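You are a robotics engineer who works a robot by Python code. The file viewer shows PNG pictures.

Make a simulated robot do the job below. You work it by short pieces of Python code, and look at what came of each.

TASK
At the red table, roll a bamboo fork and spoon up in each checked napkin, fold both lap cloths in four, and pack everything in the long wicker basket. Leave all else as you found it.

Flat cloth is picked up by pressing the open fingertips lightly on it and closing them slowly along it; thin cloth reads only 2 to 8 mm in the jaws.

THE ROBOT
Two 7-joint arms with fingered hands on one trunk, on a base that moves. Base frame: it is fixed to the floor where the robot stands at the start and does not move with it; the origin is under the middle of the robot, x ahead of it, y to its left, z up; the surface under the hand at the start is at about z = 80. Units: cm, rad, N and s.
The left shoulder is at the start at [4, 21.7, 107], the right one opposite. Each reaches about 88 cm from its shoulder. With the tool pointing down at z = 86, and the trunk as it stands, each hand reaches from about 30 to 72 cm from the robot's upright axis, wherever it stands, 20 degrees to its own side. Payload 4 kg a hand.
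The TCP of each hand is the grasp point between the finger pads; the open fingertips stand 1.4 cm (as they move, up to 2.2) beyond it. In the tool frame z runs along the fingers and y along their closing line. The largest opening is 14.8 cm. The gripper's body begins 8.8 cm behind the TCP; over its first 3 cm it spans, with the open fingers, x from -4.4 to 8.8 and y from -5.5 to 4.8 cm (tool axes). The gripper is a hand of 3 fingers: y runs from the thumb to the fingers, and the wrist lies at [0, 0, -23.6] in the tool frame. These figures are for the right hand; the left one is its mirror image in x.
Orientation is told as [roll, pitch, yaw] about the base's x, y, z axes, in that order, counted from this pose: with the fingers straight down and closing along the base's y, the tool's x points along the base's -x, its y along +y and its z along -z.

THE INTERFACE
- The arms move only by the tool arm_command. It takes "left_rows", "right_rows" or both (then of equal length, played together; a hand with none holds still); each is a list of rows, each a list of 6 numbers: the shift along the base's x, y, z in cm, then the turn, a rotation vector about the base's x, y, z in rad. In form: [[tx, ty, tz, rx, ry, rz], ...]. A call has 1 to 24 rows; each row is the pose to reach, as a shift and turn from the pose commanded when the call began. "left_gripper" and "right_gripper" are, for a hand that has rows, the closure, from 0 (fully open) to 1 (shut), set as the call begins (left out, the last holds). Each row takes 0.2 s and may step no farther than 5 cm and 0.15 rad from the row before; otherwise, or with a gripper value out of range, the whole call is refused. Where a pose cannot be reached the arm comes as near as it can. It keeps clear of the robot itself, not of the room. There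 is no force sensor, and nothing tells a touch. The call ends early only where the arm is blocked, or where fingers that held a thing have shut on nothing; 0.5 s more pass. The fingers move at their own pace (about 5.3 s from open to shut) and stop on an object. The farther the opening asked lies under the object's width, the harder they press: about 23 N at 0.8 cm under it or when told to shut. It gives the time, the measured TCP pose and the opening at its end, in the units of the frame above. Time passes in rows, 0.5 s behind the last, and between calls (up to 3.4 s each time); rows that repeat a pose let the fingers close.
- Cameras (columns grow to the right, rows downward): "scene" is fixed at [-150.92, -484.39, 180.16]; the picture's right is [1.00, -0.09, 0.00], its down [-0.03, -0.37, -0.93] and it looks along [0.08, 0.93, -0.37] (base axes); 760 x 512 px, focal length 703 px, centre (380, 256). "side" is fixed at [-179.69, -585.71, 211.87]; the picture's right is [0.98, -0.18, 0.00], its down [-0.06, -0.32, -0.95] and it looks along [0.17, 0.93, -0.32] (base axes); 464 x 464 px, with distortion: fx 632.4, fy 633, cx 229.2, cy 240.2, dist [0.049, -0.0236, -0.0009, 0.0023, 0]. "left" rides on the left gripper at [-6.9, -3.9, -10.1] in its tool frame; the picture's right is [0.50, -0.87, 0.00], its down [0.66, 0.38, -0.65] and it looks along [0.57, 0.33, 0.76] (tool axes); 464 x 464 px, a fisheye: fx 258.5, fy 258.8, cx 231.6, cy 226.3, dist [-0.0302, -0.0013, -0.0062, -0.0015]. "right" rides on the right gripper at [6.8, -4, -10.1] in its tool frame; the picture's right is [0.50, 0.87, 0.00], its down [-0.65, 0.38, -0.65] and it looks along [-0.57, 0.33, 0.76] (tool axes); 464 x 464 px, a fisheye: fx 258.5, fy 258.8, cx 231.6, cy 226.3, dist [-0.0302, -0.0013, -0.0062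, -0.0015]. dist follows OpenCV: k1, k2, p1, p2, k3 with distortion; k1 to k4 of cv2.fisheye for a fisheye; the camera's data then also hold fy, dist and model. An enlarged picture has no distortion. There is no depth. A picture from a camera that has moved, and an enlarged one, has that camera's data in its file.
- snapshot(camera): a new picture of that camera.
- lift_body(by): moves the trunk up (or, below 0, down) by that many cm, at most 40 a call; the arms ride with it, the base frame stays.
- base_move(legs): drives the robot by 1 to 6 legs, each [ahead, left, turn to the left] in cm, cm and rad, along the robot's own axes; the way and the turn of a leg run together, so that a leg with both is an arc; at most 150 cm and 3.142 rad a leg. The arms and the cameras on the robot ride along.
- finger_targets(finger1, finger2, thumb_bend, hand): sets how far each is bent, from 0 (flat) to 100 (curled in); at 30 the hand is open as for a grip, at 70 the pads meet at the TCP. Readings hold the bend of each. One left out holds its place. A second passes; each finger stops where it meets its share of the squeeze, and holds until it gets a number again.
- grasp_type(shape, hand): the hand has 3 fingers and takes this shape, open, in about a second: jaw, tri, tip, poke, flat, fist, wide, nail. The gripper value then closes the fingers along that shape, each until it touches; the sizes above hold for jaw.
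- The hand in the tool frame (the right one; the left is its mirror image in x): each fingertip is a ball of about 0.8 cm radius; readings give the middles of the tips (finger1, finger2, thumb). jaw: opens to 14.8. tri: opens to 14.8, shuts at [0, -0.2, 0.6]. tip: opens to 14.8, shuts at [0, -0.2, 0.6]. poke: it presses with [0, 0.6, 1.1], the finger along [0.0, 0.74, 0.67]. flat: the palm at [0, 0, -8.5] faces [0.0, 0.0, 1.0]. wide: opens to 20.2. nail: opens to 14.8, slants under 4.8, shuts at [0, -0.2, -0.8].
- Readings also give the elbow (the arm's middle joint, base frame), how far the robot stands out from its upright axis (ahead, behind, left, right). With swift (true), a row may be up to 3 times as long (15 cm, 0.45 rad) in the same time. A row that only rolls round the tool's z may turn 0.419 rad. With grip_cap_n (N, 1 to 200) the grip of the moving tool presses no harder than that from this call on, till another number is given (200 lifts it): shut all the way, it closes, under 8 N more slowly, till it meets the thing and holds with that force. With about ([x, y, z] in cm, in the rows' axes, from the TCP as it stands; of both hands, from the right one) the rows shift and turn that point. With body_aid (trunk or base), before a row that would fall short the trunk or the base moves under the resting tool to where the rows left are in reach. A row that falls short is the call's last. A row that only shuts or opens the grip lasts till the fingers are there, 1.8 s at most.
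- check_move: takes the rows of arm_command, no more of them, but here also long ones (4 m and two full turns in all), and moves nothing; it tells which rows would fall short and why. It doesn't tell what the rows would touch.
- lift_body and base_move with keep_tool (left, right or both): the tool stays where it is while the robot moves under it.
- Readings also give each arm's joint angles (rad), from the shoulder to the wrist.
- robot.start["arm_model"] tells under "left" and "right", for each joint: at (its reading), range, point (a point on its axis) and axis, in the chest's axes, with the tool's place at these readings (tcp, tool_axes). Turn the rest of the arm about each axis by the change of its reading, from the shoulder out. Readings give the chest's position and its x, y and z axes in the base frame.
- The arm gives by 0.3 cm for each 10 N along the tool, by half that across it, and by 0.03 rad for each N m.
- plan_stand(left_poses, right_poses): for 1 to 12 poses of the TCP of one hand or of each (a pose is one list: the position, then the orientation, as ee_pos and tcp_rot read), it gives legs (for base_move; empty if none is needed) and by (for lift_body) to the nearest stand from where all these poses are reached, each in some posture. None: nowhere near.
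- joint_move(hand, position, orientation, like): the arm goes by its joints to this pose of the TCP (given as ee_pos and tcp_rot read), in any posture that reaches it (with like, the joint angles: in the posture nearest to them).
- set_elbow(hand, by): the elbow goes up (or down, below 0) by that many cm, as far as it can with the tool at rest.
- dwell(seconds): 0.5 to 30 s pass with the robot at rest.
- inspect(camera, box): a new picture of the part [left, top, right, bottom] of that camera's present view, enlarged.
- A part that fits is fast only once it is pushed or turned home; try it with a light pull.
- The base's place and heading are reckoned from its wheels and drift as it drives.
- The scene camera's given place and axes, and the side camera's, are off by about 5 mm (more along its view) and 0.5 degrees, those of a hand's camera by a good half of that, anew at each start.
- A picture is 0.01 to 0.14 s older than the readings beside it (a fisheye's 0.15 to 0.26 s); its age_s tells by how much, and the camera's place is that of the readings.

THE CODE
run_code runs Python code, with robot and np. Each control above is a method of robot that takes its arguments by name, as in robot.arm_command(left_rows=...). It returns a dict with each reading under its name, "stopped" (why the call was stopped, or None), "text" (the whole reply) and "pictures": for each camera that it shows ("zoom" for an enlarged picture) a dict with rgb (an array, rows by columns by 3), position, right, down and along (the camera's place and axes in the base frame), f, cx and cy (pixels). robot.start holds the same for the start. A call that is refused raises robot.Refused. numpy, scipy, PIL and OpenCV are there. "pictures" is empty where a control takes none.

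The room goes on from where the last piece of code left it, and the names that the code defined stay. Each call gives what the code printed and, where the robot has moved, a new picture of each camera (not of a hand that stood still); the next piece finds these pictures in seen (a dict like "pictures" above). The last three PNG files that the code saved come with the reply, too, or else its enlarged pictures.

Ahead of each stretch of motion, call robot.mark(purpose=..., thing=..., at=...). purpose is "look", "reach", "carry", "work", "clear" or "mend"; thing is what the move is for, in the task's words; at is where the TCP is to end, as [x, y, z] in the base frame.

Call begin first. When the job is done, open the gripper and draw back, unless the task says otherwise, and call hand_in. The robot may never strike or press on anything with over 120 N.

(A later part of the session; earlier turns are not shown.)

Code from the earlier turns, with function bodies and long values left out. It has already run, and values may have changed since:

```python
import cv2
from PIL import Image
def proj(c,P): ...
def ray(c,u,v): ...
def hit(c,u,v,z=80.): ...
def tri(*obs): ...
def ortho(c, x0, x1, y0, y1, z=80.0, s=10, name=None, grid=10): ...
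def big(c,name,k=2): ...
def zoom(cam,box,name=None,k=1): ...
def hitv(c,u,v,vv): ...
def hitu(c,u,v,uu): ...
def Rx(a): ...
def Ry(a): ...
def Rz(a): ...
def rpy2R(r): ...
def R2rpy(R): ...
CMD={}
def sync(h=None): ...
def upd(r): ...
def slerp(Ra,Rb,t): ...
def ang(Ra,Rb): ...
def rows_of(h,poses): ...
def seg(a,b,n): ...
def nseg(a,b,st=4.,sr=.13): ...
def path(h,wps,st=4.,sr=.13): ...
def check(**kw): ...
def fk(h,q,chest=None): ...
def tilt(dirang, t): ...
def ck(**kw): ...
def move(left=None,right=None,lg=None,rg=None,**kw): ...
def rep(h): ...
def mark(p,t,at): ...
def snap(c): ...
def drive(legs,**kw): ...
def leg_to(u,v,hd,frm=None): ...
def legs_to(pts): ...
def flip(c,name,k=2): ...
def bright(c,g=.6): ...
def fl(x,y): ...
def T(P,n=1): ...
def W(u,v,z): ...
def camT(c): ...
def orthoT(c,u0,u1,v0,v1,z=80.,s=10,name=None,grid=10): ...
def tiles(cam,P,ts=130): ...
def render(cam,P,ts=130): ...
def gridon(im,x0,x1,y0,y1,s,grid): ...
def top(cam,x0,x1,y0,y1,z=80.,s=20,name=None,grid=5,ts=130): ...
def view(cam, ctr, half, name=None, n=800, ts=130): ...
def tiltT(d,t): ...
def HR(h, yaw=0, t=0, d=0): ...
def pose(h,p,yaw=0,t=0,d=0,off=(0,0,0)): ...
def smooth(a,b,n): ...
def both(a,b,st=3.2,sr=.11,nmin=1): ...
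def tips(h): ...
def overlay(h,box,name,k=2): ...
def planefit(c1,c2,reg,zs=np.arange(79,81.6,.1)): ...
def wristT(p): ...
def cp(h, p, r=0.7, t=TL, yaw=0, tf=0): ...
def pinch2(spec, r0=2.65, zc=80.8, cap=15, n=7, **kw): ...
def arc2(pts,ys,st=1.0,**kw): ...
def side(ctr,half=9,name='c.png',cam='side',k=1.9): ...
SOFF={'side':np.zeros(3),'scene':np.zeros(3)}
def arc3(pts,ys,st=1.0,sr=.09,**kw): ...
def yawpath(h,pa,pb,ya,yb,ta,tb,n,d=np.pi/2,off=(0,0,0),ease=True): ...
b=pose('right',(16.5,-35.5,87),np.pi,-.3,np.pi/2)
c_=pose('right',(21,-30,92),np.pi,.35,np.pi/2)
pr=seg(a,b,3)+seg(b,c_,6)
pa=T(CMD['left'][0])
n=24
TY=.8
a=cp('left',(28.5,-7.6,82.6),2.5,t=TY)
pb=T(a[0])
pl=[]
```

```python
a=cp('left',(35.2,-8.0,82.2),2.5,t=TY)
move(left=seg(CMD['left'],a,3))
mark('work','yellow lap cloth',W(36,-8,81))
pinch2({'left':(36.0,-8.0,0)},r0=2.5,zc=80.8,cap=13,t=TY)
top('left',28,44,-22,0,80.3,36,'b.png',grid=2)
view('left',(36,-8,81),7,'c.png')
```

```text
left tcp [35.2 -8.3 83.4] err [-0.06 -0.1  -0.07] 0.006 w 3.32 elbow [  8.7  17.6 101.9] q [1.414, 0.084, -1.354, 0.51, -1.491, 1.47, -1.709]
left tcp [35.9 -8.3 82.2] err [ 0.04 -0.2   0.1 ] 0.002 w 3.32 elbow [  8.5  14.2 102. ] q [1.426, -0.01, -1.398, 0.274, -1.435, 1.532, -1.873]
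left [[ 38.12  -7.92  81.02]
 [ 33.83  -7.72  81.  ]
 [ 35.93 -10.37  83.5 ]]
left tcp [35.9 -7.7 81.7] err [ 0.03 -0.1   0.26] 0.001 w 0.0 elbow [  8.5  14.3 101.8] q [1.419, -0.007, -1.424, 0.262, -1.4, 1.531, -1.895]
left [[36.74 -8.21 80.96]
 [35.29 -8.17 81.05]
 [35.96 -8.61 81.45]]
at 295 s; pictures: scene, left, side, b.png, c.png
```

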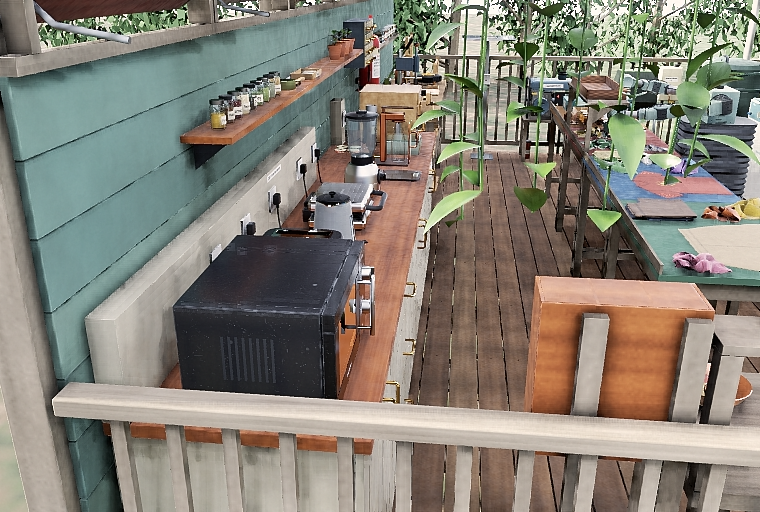

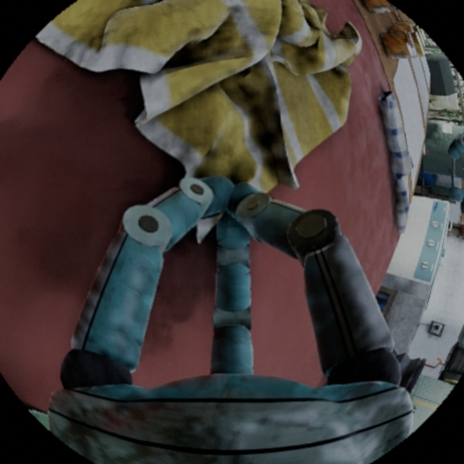

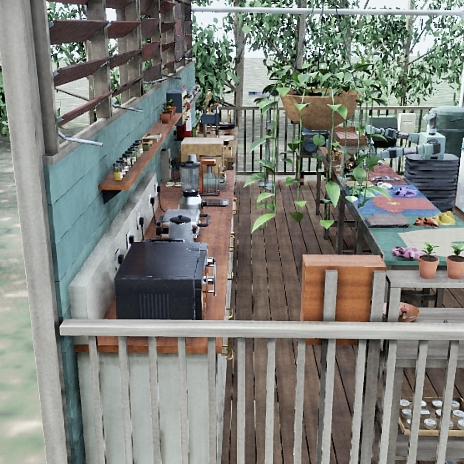

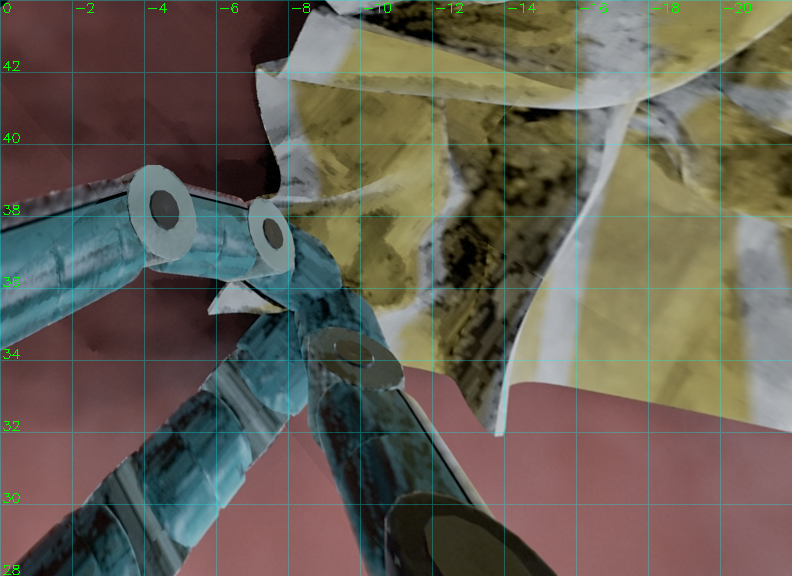

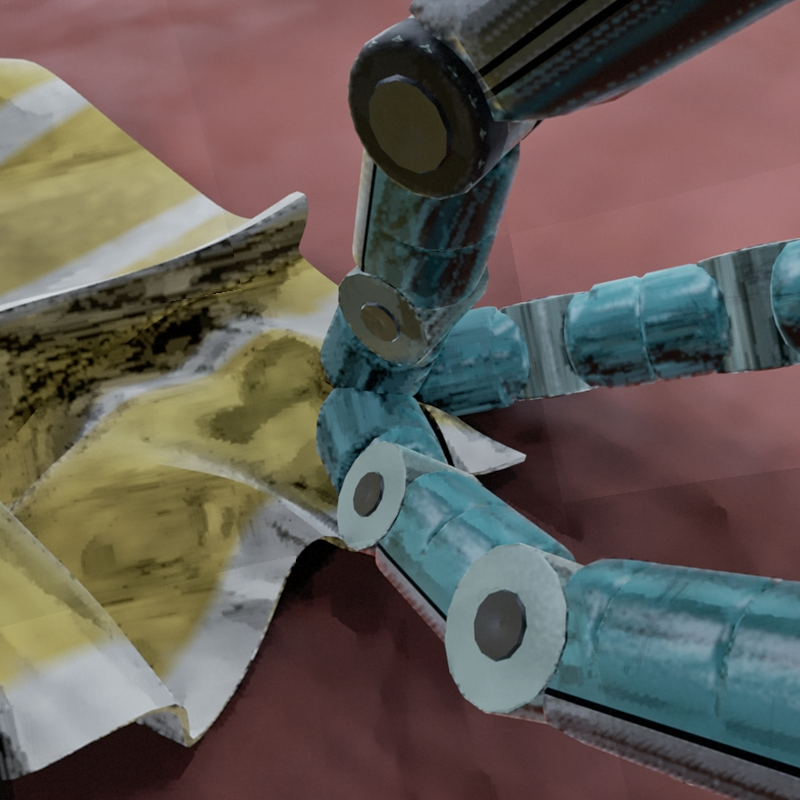

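```python
mark('work','yellow lap cloth',W(33,2,82))
pl=arc2([(35.5,81.8)],{'left':-7.0},st=.8,t=TY)['left']
pl+=seg(pl[-1],cp('left',(32.8,2.0,82.2),.7,t=TY),6)
move(left=pl)
print(np.round(tips('left'),2))
top('left',24,48,-32,6,80.3,26,'b.png',grid=2)
VA=view('left',(36,-20,81),11,'c.png')
top('right',24,40,-32,-14,80.3,40,'a.png',grid=2)
```

```text
left tcp [32.7  2.4 82.8] err [ 0.04 -0.19 -0.07] 0.001 w 0.0 elbow [  6.7  29.9 101. ] q [1.386, 0.424, -1.41, 0.908, -1.414, 1.414, -1.644]
[[33.51  1.87 82.03]
 [31.92  2.03 82.01]
 [32.76  1.51 82.47]]
at 297 s; pictures: scene, left, side, b.png, c.png, a.png
```

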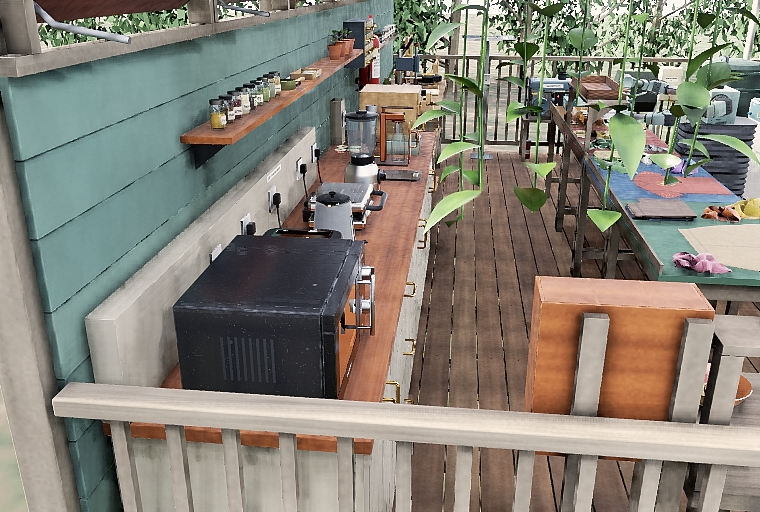

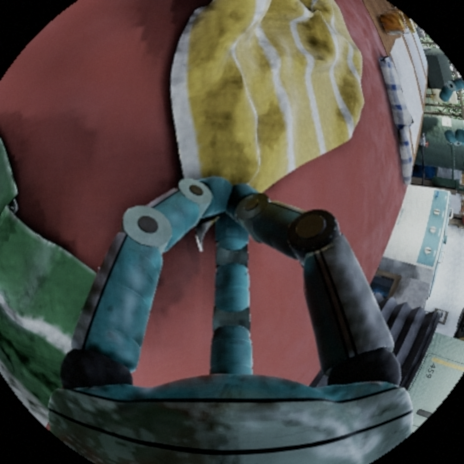

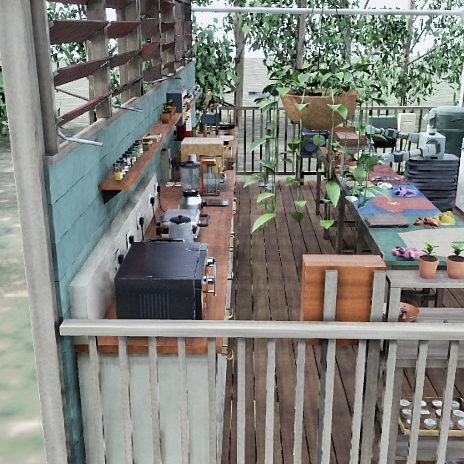

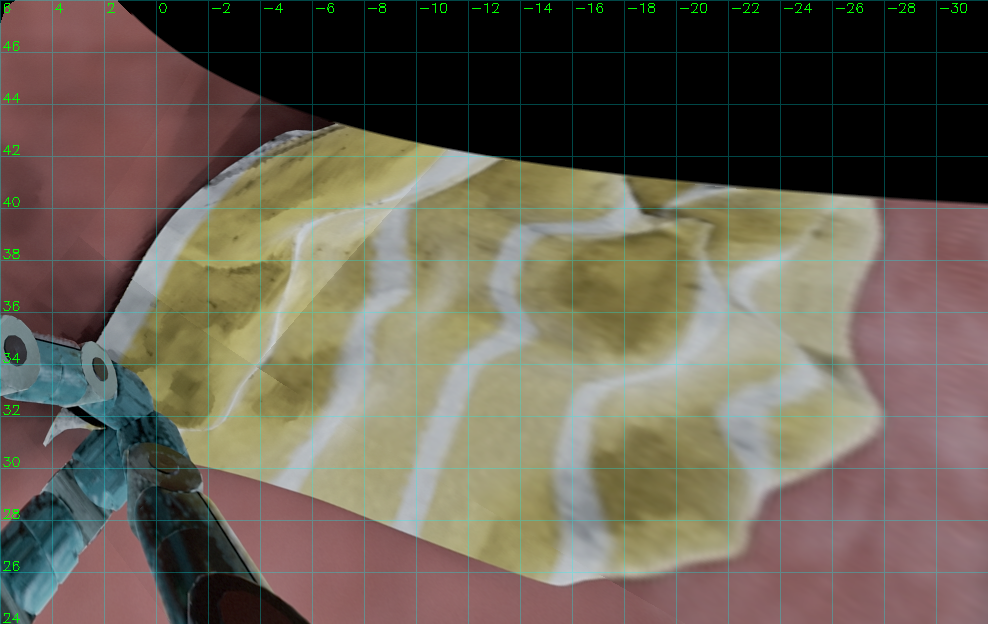

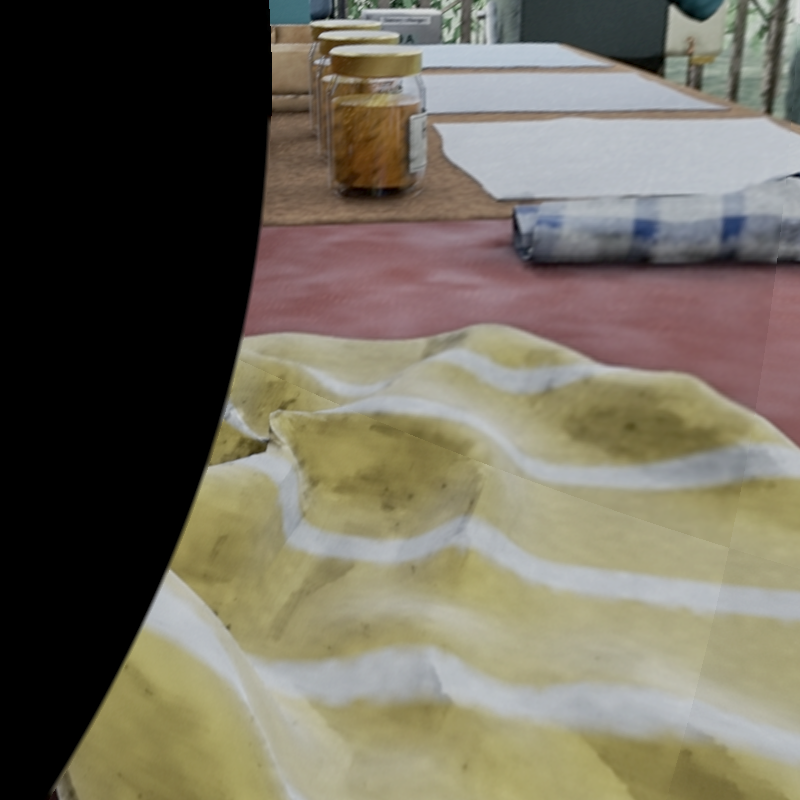

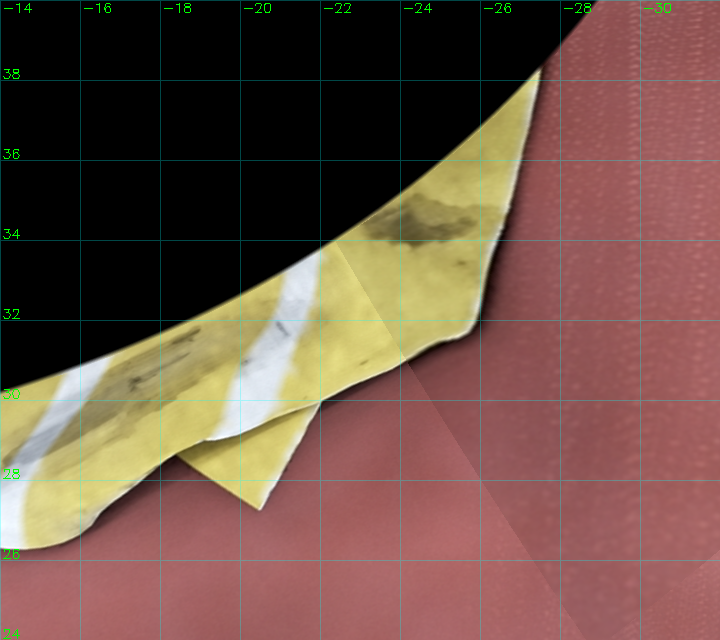

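```python
def nf(h,p,r=2.5,t=.5,yaw=0,tf=0):
    # like cp, but p = the near fingertip
    R=cp(h,(0,0,0),r,t=t,yaw=yaw,tf=tf)[1];sx=-1 if h=='right' else 1
    return (W(*p)-R@np.array([sx*r*.866,r/2,.6]),R)
a=nf('right',(27.6,-20.8,83.6),2.5,.42,-.3,.35)
pr=smooth(CMD['right'],a,7)
print(ck(right=pr),wristT(a))
mark('reach','yellow lap cloth',W(28.5,-20.2,81))
move(right=pr,rg=.77)
print(np.round(tips('right'),2))
top('right',22,38,-30,-10,80.3,45,'a.png',grid=2)
VB=view('right',(29,-20.5,81),7,'b.png')
```

```text
['every row is in reach'] [ 19.6 -27.4 105.6]
right tcp [ 29.4 -20.3  85.3] err [ 0.04 -0.12  0.  ] 0.005 w 3.4 elbow [ 1.000e-01 -4.720e+01  1.016e+02] q [1.363, 0.71, -1.286, 1.677, -2.283, 1.436, -0.834]
[[ 31.42 -21.9   84.98]
 [ 27.5  -20.75  83.82]
 [ 30.01 -17.93  85.8 ]]
at 299 s; pictures: scene, right, side, a.png, b.png
```

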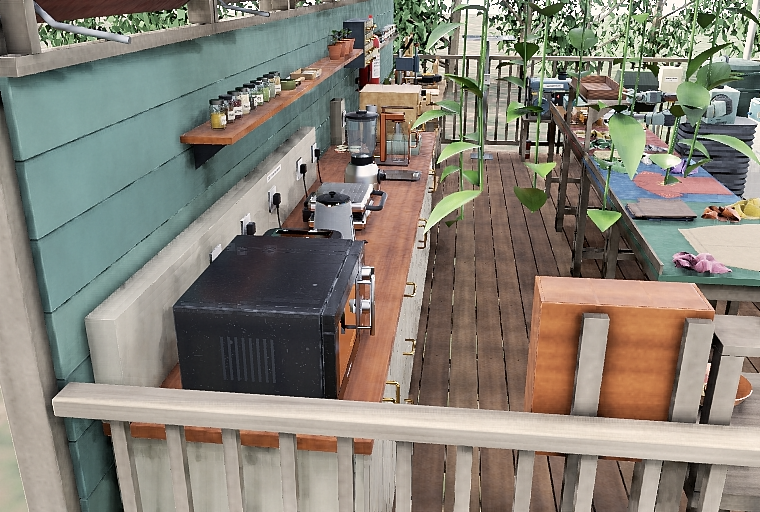

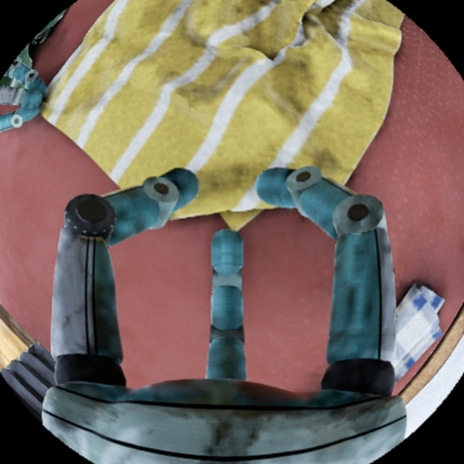

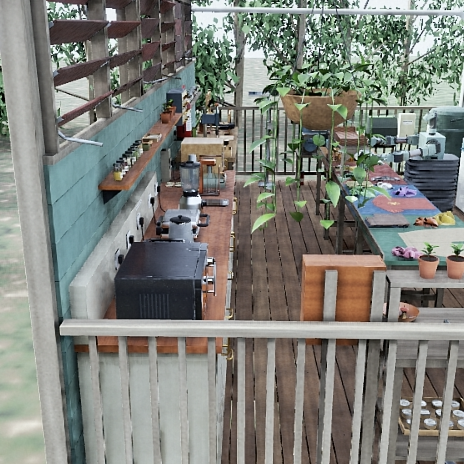

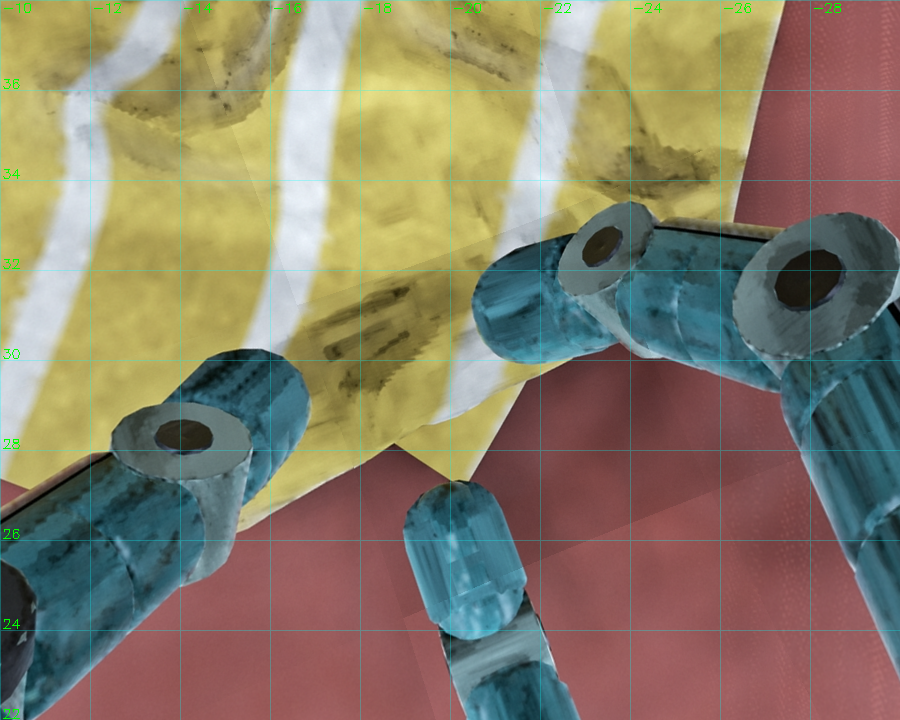

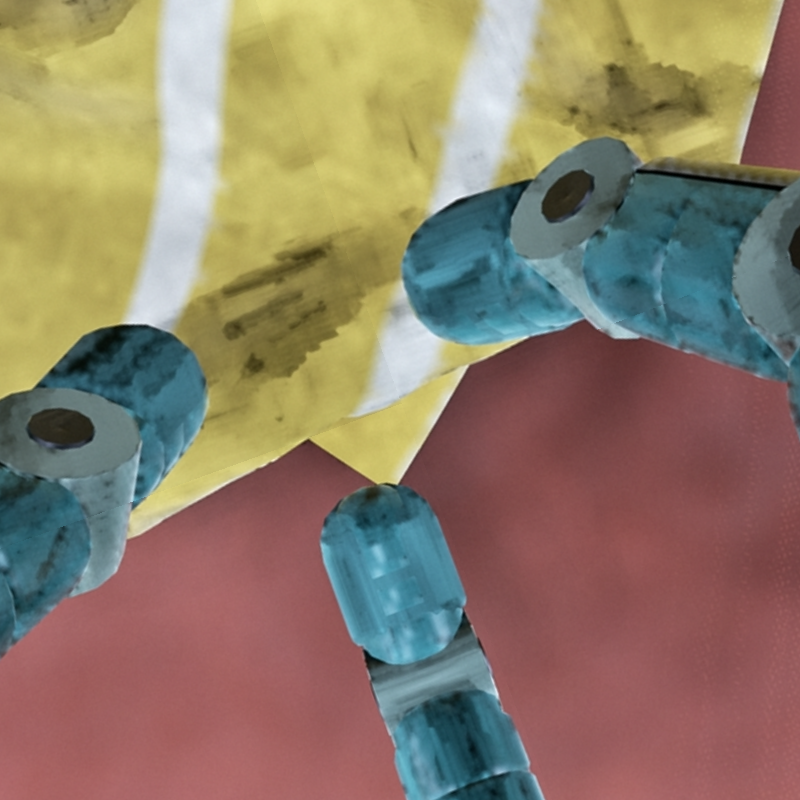

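```python
mark('work','yellow lap cloth',W(25.2,-23.8,81))
g=lambda x,y,z,**k: nf('right',(x,y,z),2.5,k.get('t',.42),k.get('yaw',-.3),k.get('tf',.35))
pr=path('right',[(*g(28.0,-20.2,81.5),1.2),(*g(28.2,-20.15,80.6),.45),(*g(28.2,-20.15,80.6),.45),(*g(26.6,-21.4,80.6),.7),(*g(25.2,-23.8,80.6),.7)])
move(right=pr)
print(np.round(tips('right'),2))
top('right',20,40,-32,-10,80.3,40,'a.png',grid=2)
VB=view('left',(28,-20.5,81),10,'b.png')
```

```text
right tcp [ 27.  -23.3  82.6] err [ 0.01 -0.11  0.21] 0.004 w 3.32 elbow [ -2.8 -50.1 100.1] q [1.288, 0.812, -1.279, 1.766, -2.288, 1.375, -0.822]
[[ 29.05 -24.9   82.19]
 [ 25.21 -23.63  80.85]
 [ 27.63 -20.93  83.01]]
at 302 s; pictures: scene, right, side, a.png, b.png
```

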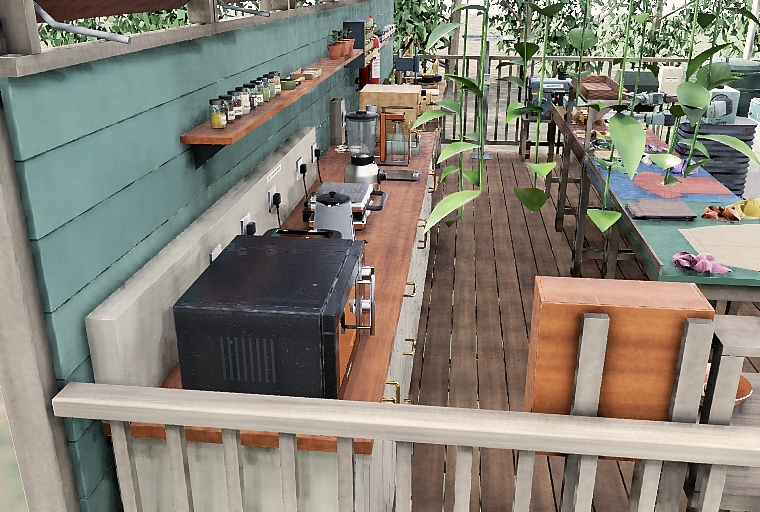

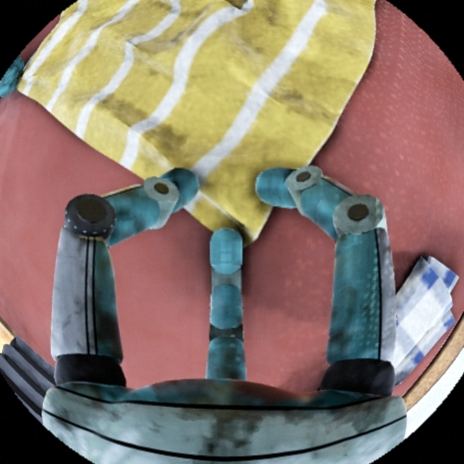

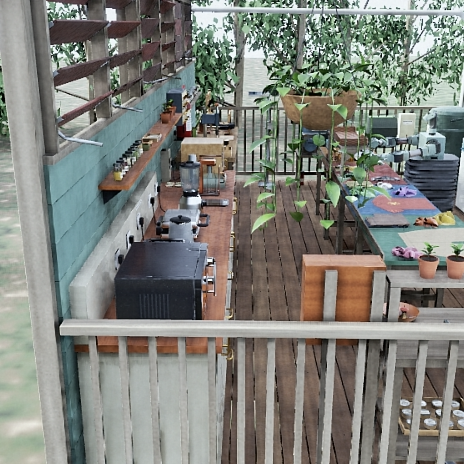

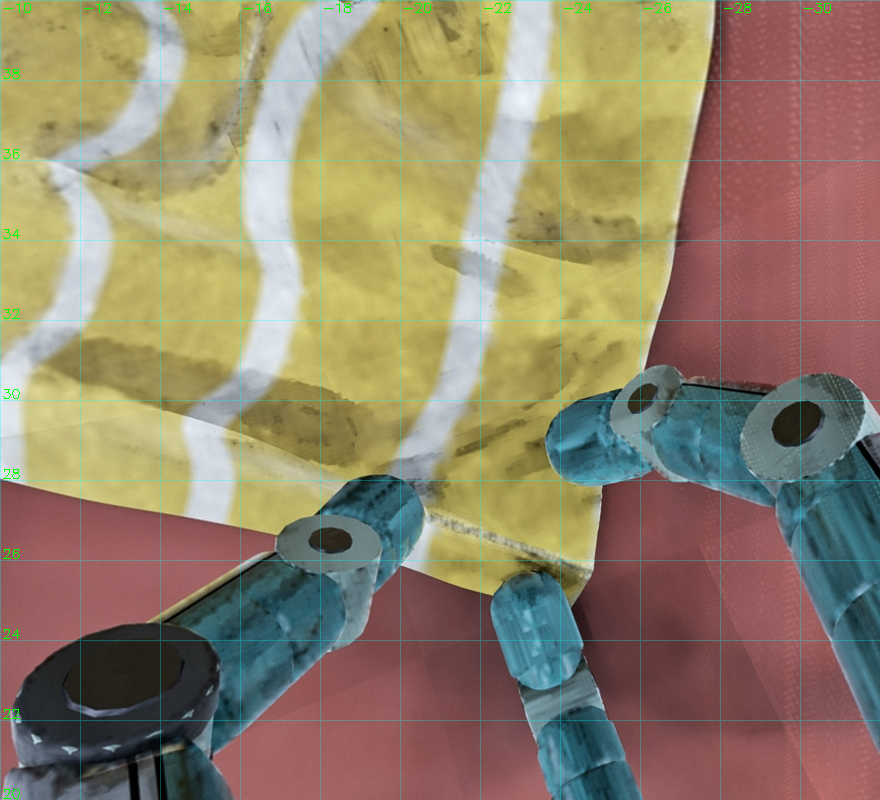

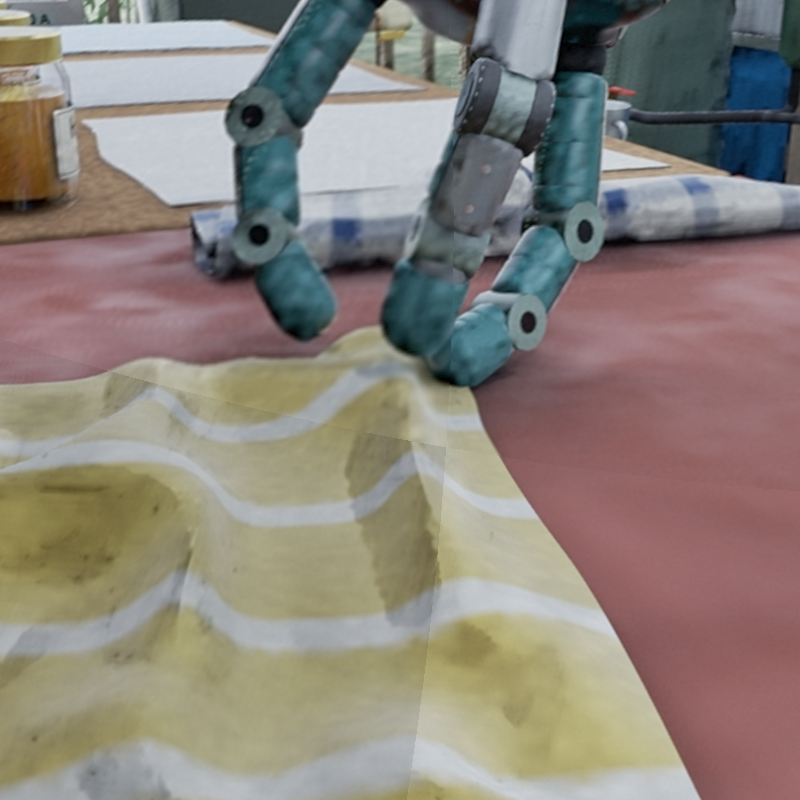

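```python
a=nf('right',(25.25,-23.7,80.72),2.5,.5,.05,0)
pr=seg(CMD['right'],a,5)
move(right=pr)
print(np.round(tips('right'),2))
ctr=tips('right')[:2].mean(0)
cl=[cp('right',(27.4,-23.55+.25*s,80.78),2.5+(.7-2.5)*s,t=.5,yaw=.05) for s in np.arange(1,8)/7];cl+=[cl[-1]]*2
move(right=cl,rg=1,grip_cap_n=13)
print(np.round(tips('right'),2))
top('right',20,40,-32,-10,80.3,40,'a.png',grid=2)
VB=view('left',(28,-22.5,81),8,'b.png')
```

```text
right tcp [ 27.4 -22.8  82.1] err [-0.    0.05  0.25] 0.005 w 3.43 elbow [  1.9 -44.7 102.1] q [1.4, 0.627, -1.36, 1.161, -1.794, 1.684, -1.669]
[[ 29.55 -23.53  80.87]
 [ 25.21 -23.77  80.97]
 [ 27.3  -20.4   82.77]]
right tcp [ 27.4 -23.1  81.8] err [-0.02 -0.23  0.34] 0.01 w 0.0 elbow [  1.9 -44.8 102. ] q [1.393, 0.63, -1.36, 1.155, -1.789, 1.681, -1.682]
[[ 28.09 -22.88  81.  ]
 [ 26.55 -22.91  80.98]
 [ 27.29 -22.35  81.38]]
at 308 s; pictures: scene, right, side, a.png, b.png
```

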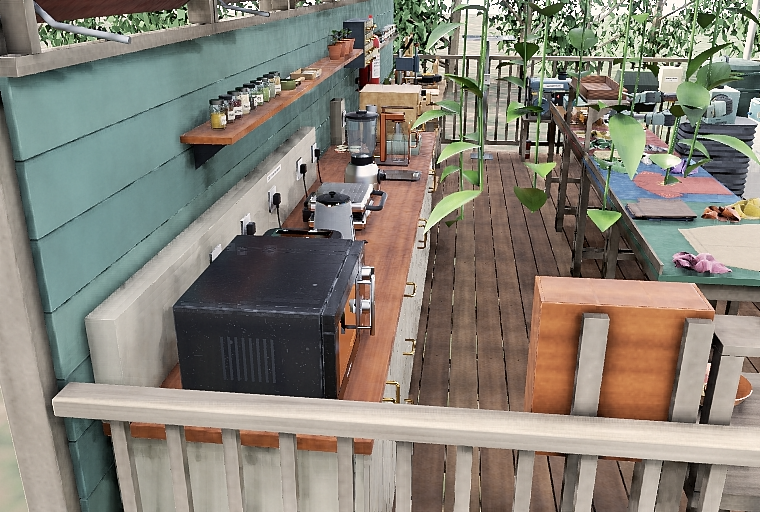

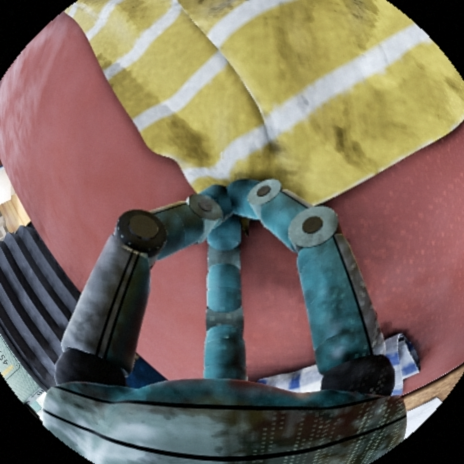

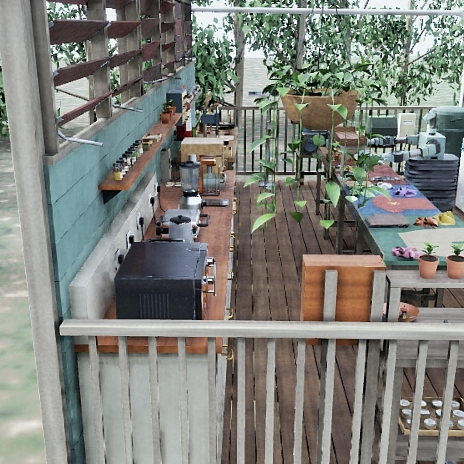

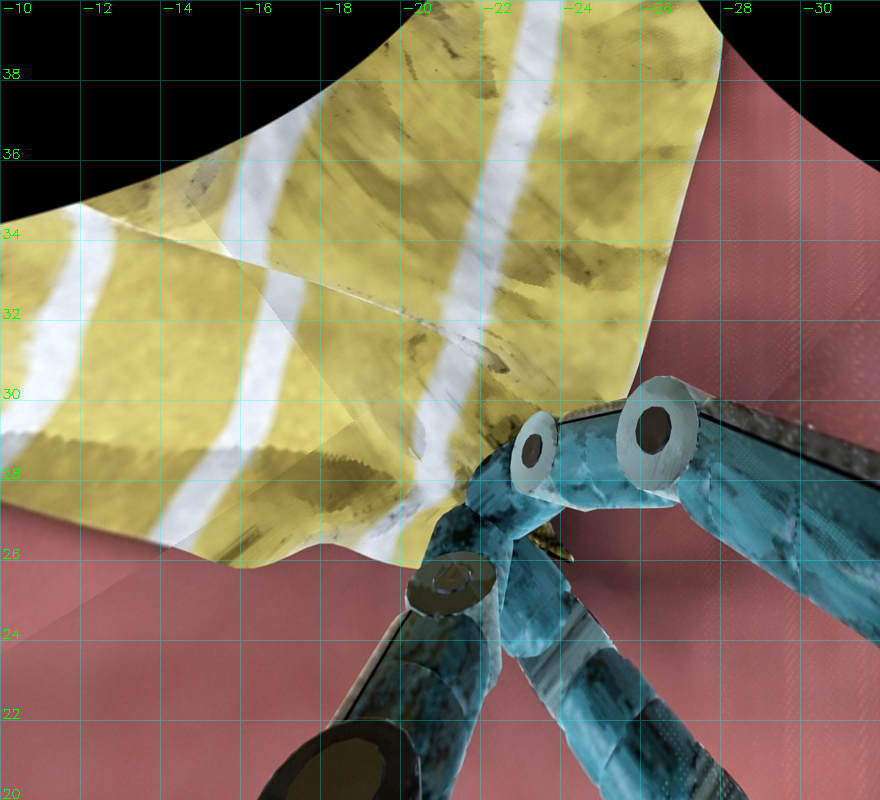

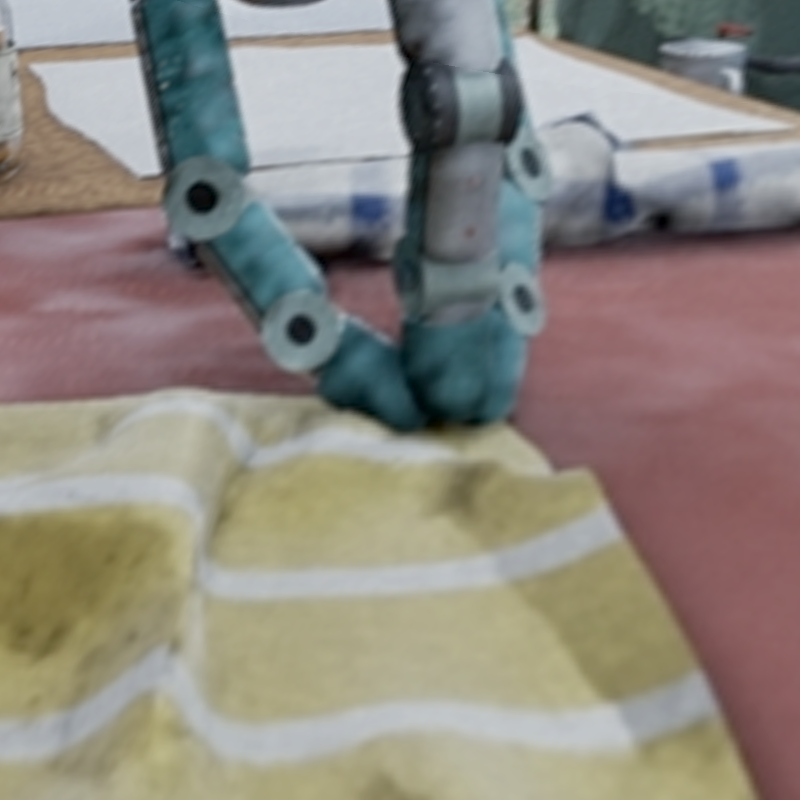

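```python
mark('work','yellow lap cloth',W(22,-13.5,110))
pl=path('left',[(*cp('left',(28,1.0,83.5),t=.72),2.0),(*cp('left',(23,-.3,88),t=.6),2.0),(*cp('left',(21.5,-.5,94),t=.55),2.0)])
n=len(pl)
pr=seg(CMD['right'],cp('right',(25.5,-24.5,83.5),t=.5),3)
pr+=seg(pr[-1],cp('right',(22.5,-26.1,88),t=.53),4)
pr+=seg(pr[-1],cp('right',(21.5,-26.5,94),t=.55),n-7)
print(n,[round(float(np.linalg.norm(a[0]-b[0])),1) for a,b in zip(pl,pr)])
print(ck(left=pl,right=pr))
move(left=pl,right=pr)
print(np.round(tips('left'),2),np.round(tips('right'),2))
side((28,-13,88),14,'a.png')
VB=view('right',(24,-18,88),14,'b.png')
VB=view('left',(24,-8,88),14,'c.png')
```

```text
11 [25.9, 25.8, 25.7, 25.8, 25.8, 25.8, 25.9, 25.9, 25.9, 26.0, 26.0]
['every row is in reach']
left tcp [21.4 -0.4 94.7] err [ 0.04 -0.14 -0.01] 0.003 w 0.0 elbow [  5.1  34.5 110.9] q [1.688, 0.56, -1.496, 1.585, -1.611, 1.452, -0.96]
right tcp [ 21.5 -26.4  94.7] err [ 0.02 -0.08  0.02] 0.002 w 0.0 elbow [ -2.8 -51.  107.6] q [1.567, 0.848, -1.295, 1.459, -1.733, 1.84, -1.518]
[[22.22 -0.64 93.81]
 [20.62 -0.48 93.83]
 [21.48 -1.1  94.15]] [[ 22.17 -26.4   93.88]
 [ 20.68 -26.29  93.84]
 [ 21.41 -25.78  94.29]]
at 313 s; pictures: scene, right, left, side, a.png, b.png, c.png
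```

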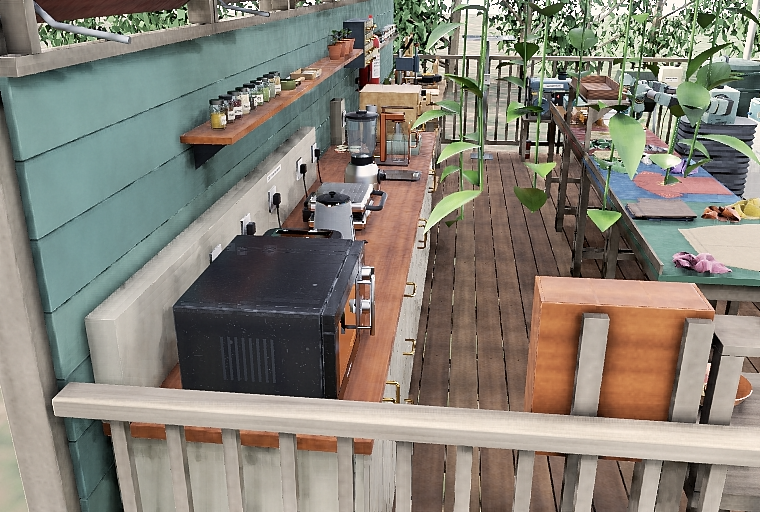

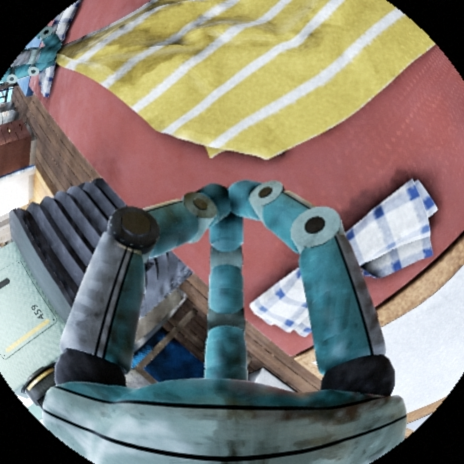

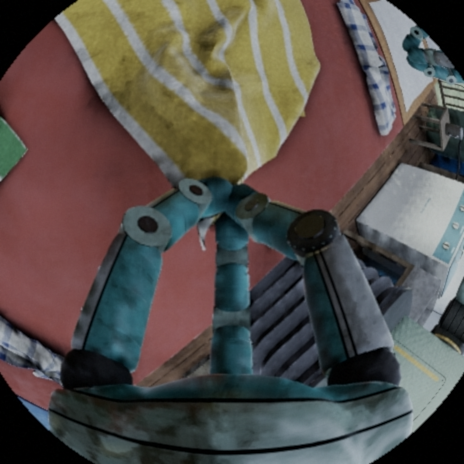

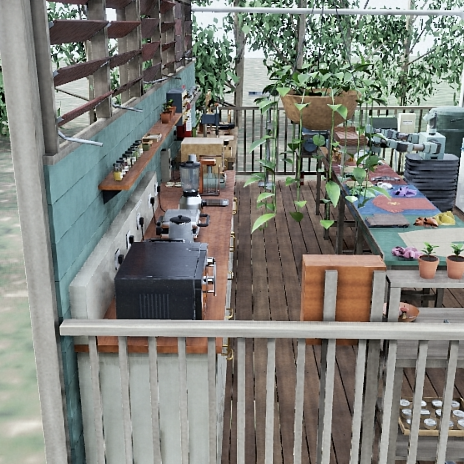

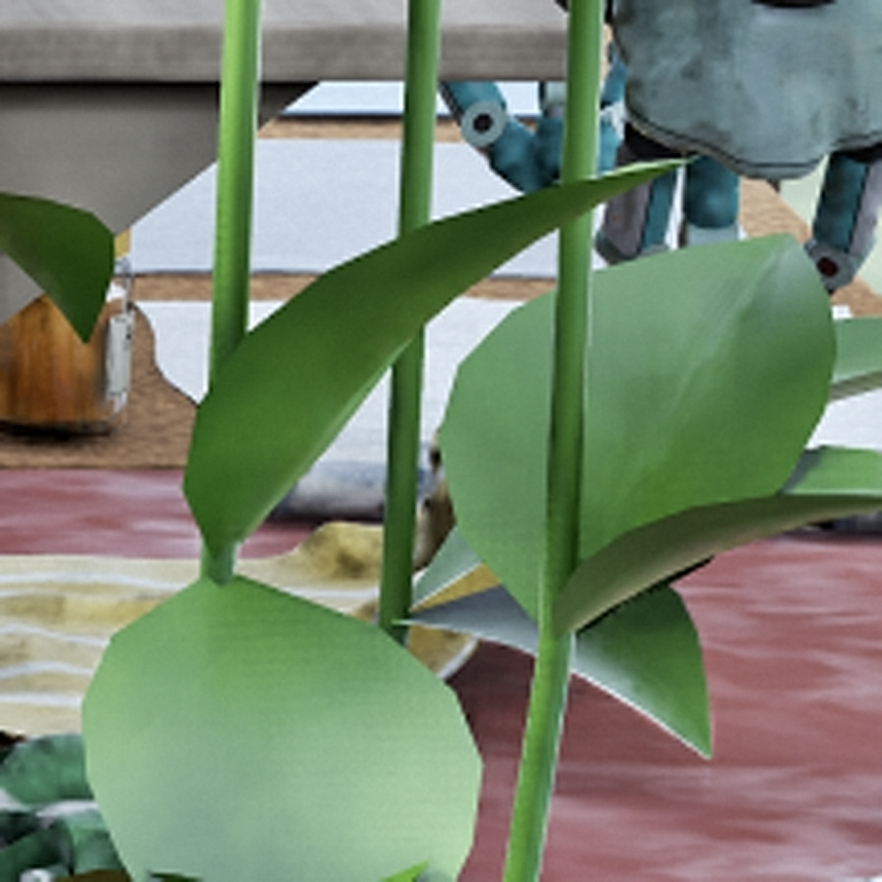

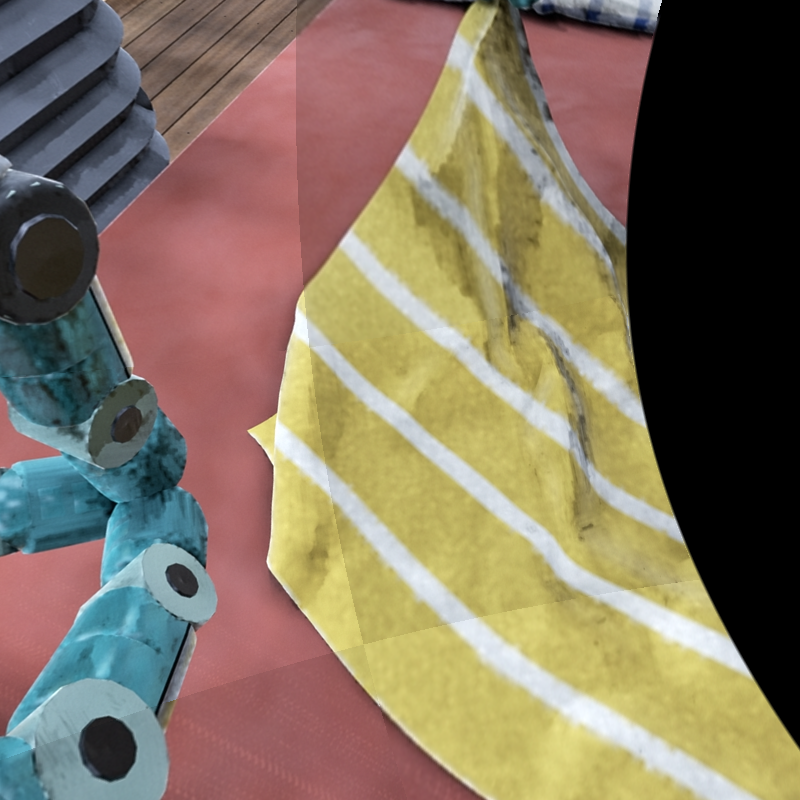

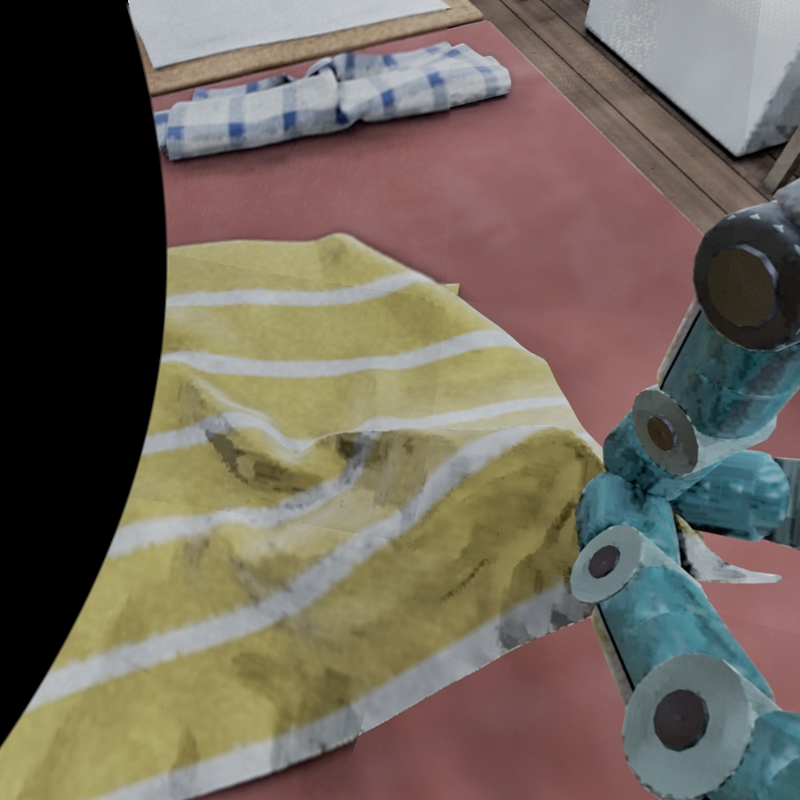

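```python
top('right',14,42,-34,0,80.3,30,'a.png',grid=2)
top('left',14,46,-34,6,80.3,24,'b.png',grid=2)
side((28,-13,88),16,'c.png',cam='scene')
```

```text
at 313 s; pictures: a.png, b.png, c.png
```

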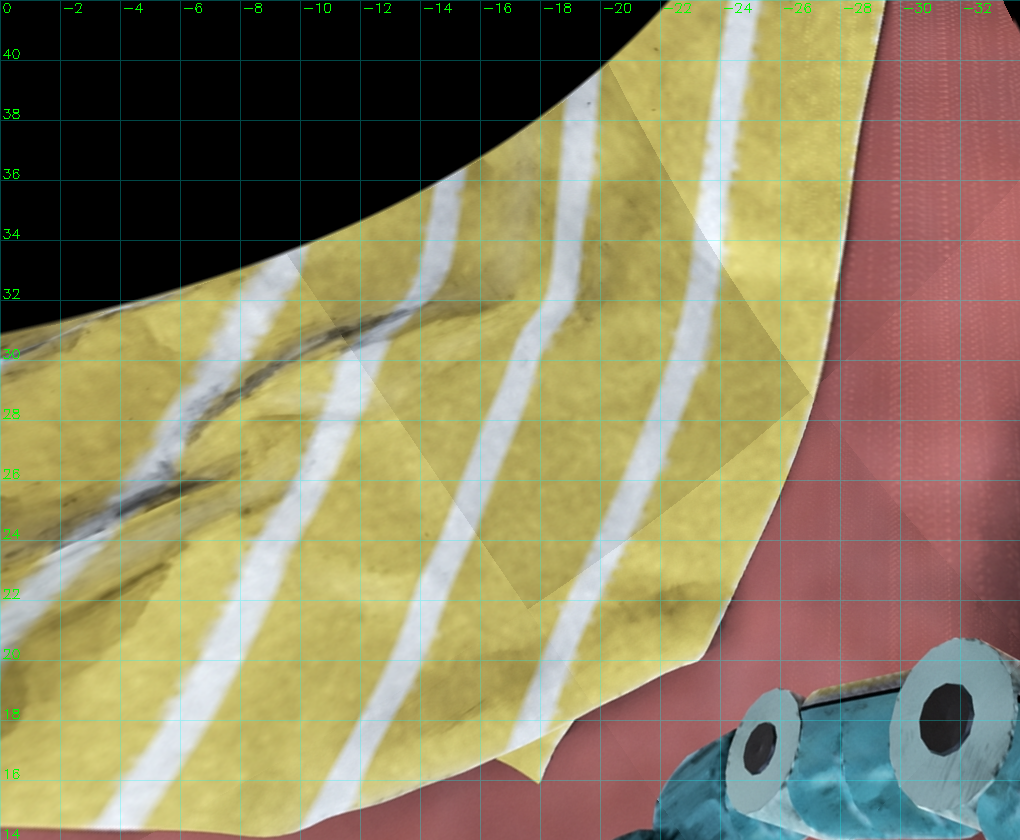

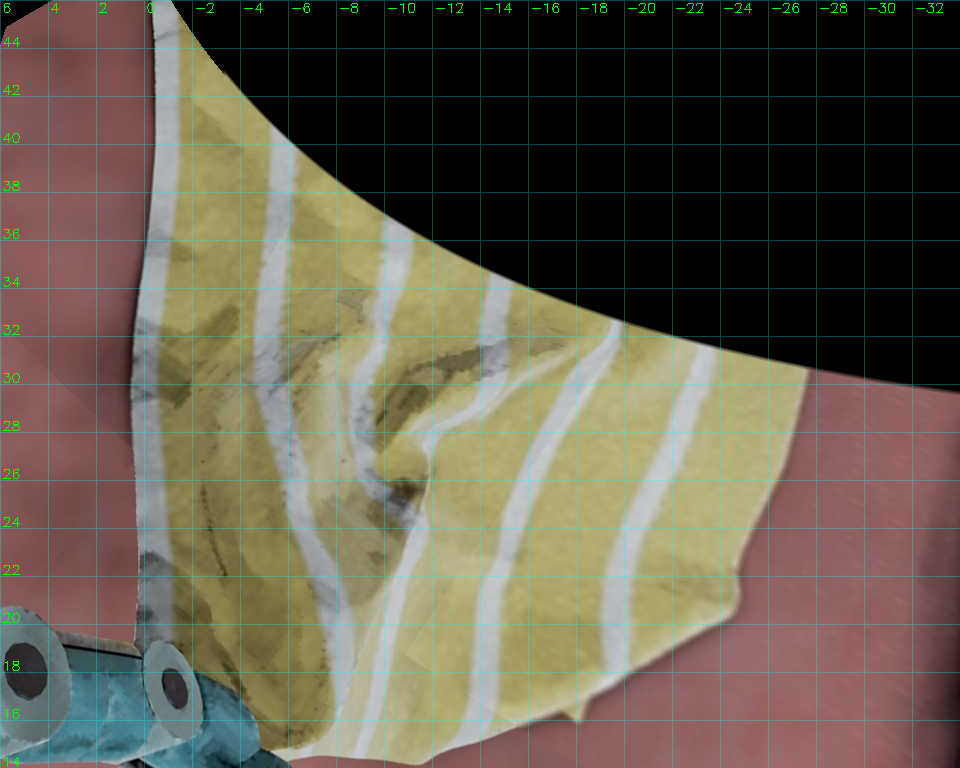

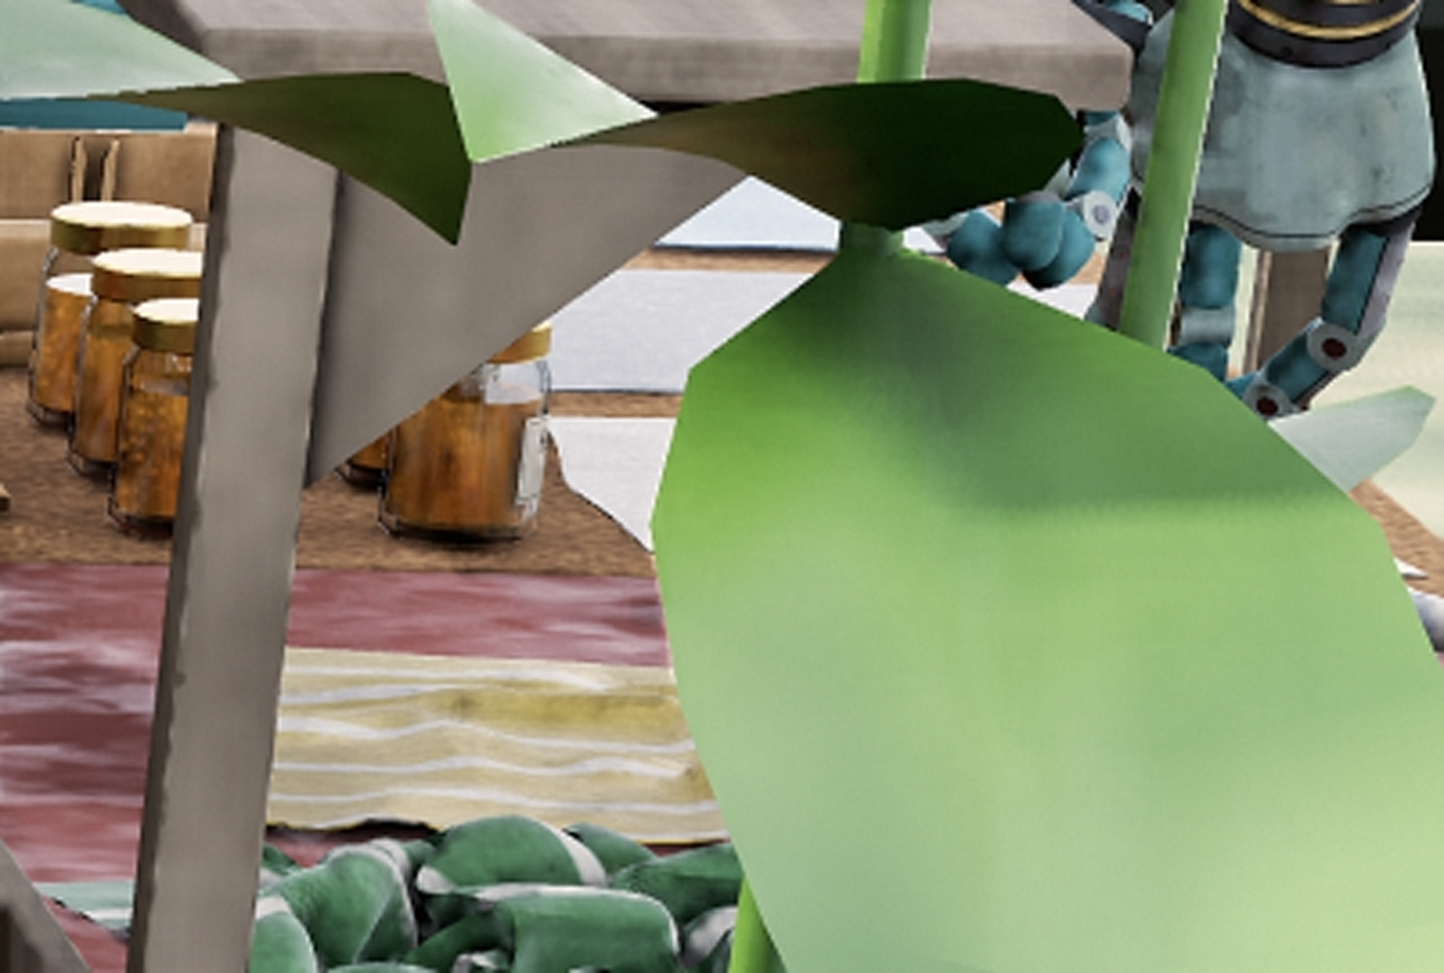

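```python
print(SOFF)
for cam,nm in (('scene','a.png'),('side','b.png')):
    z=side((42,-13,82),20,nm,cam=cam,k=1.3)
    im=np.array(Image.open(nm));k=im.shape[1]/z['rgb'].shape[1]
    for X in range(20,61,5):
        for Y in (-30,-15,0):
            u,v=proj(z,W(X,Y,80)+SOFF[cam])*k
            cv2.circle(im,(int(u),int(v)),2,(0,255,255),-1)
            if Y in(0,-30): cv2.putText(im,str(X),(int(u),int(v)+(14 if Y==0 else -5)),0,.45,(0,255,255),1)
    Image.fromarray(im).save(nm)
```

```text
{'side': array([ 6.73227324, -3.38010797, -0.98471588]), 'scene': array([0., 0., 0.])}
at 313 s; pictures: a.png, b.png
```

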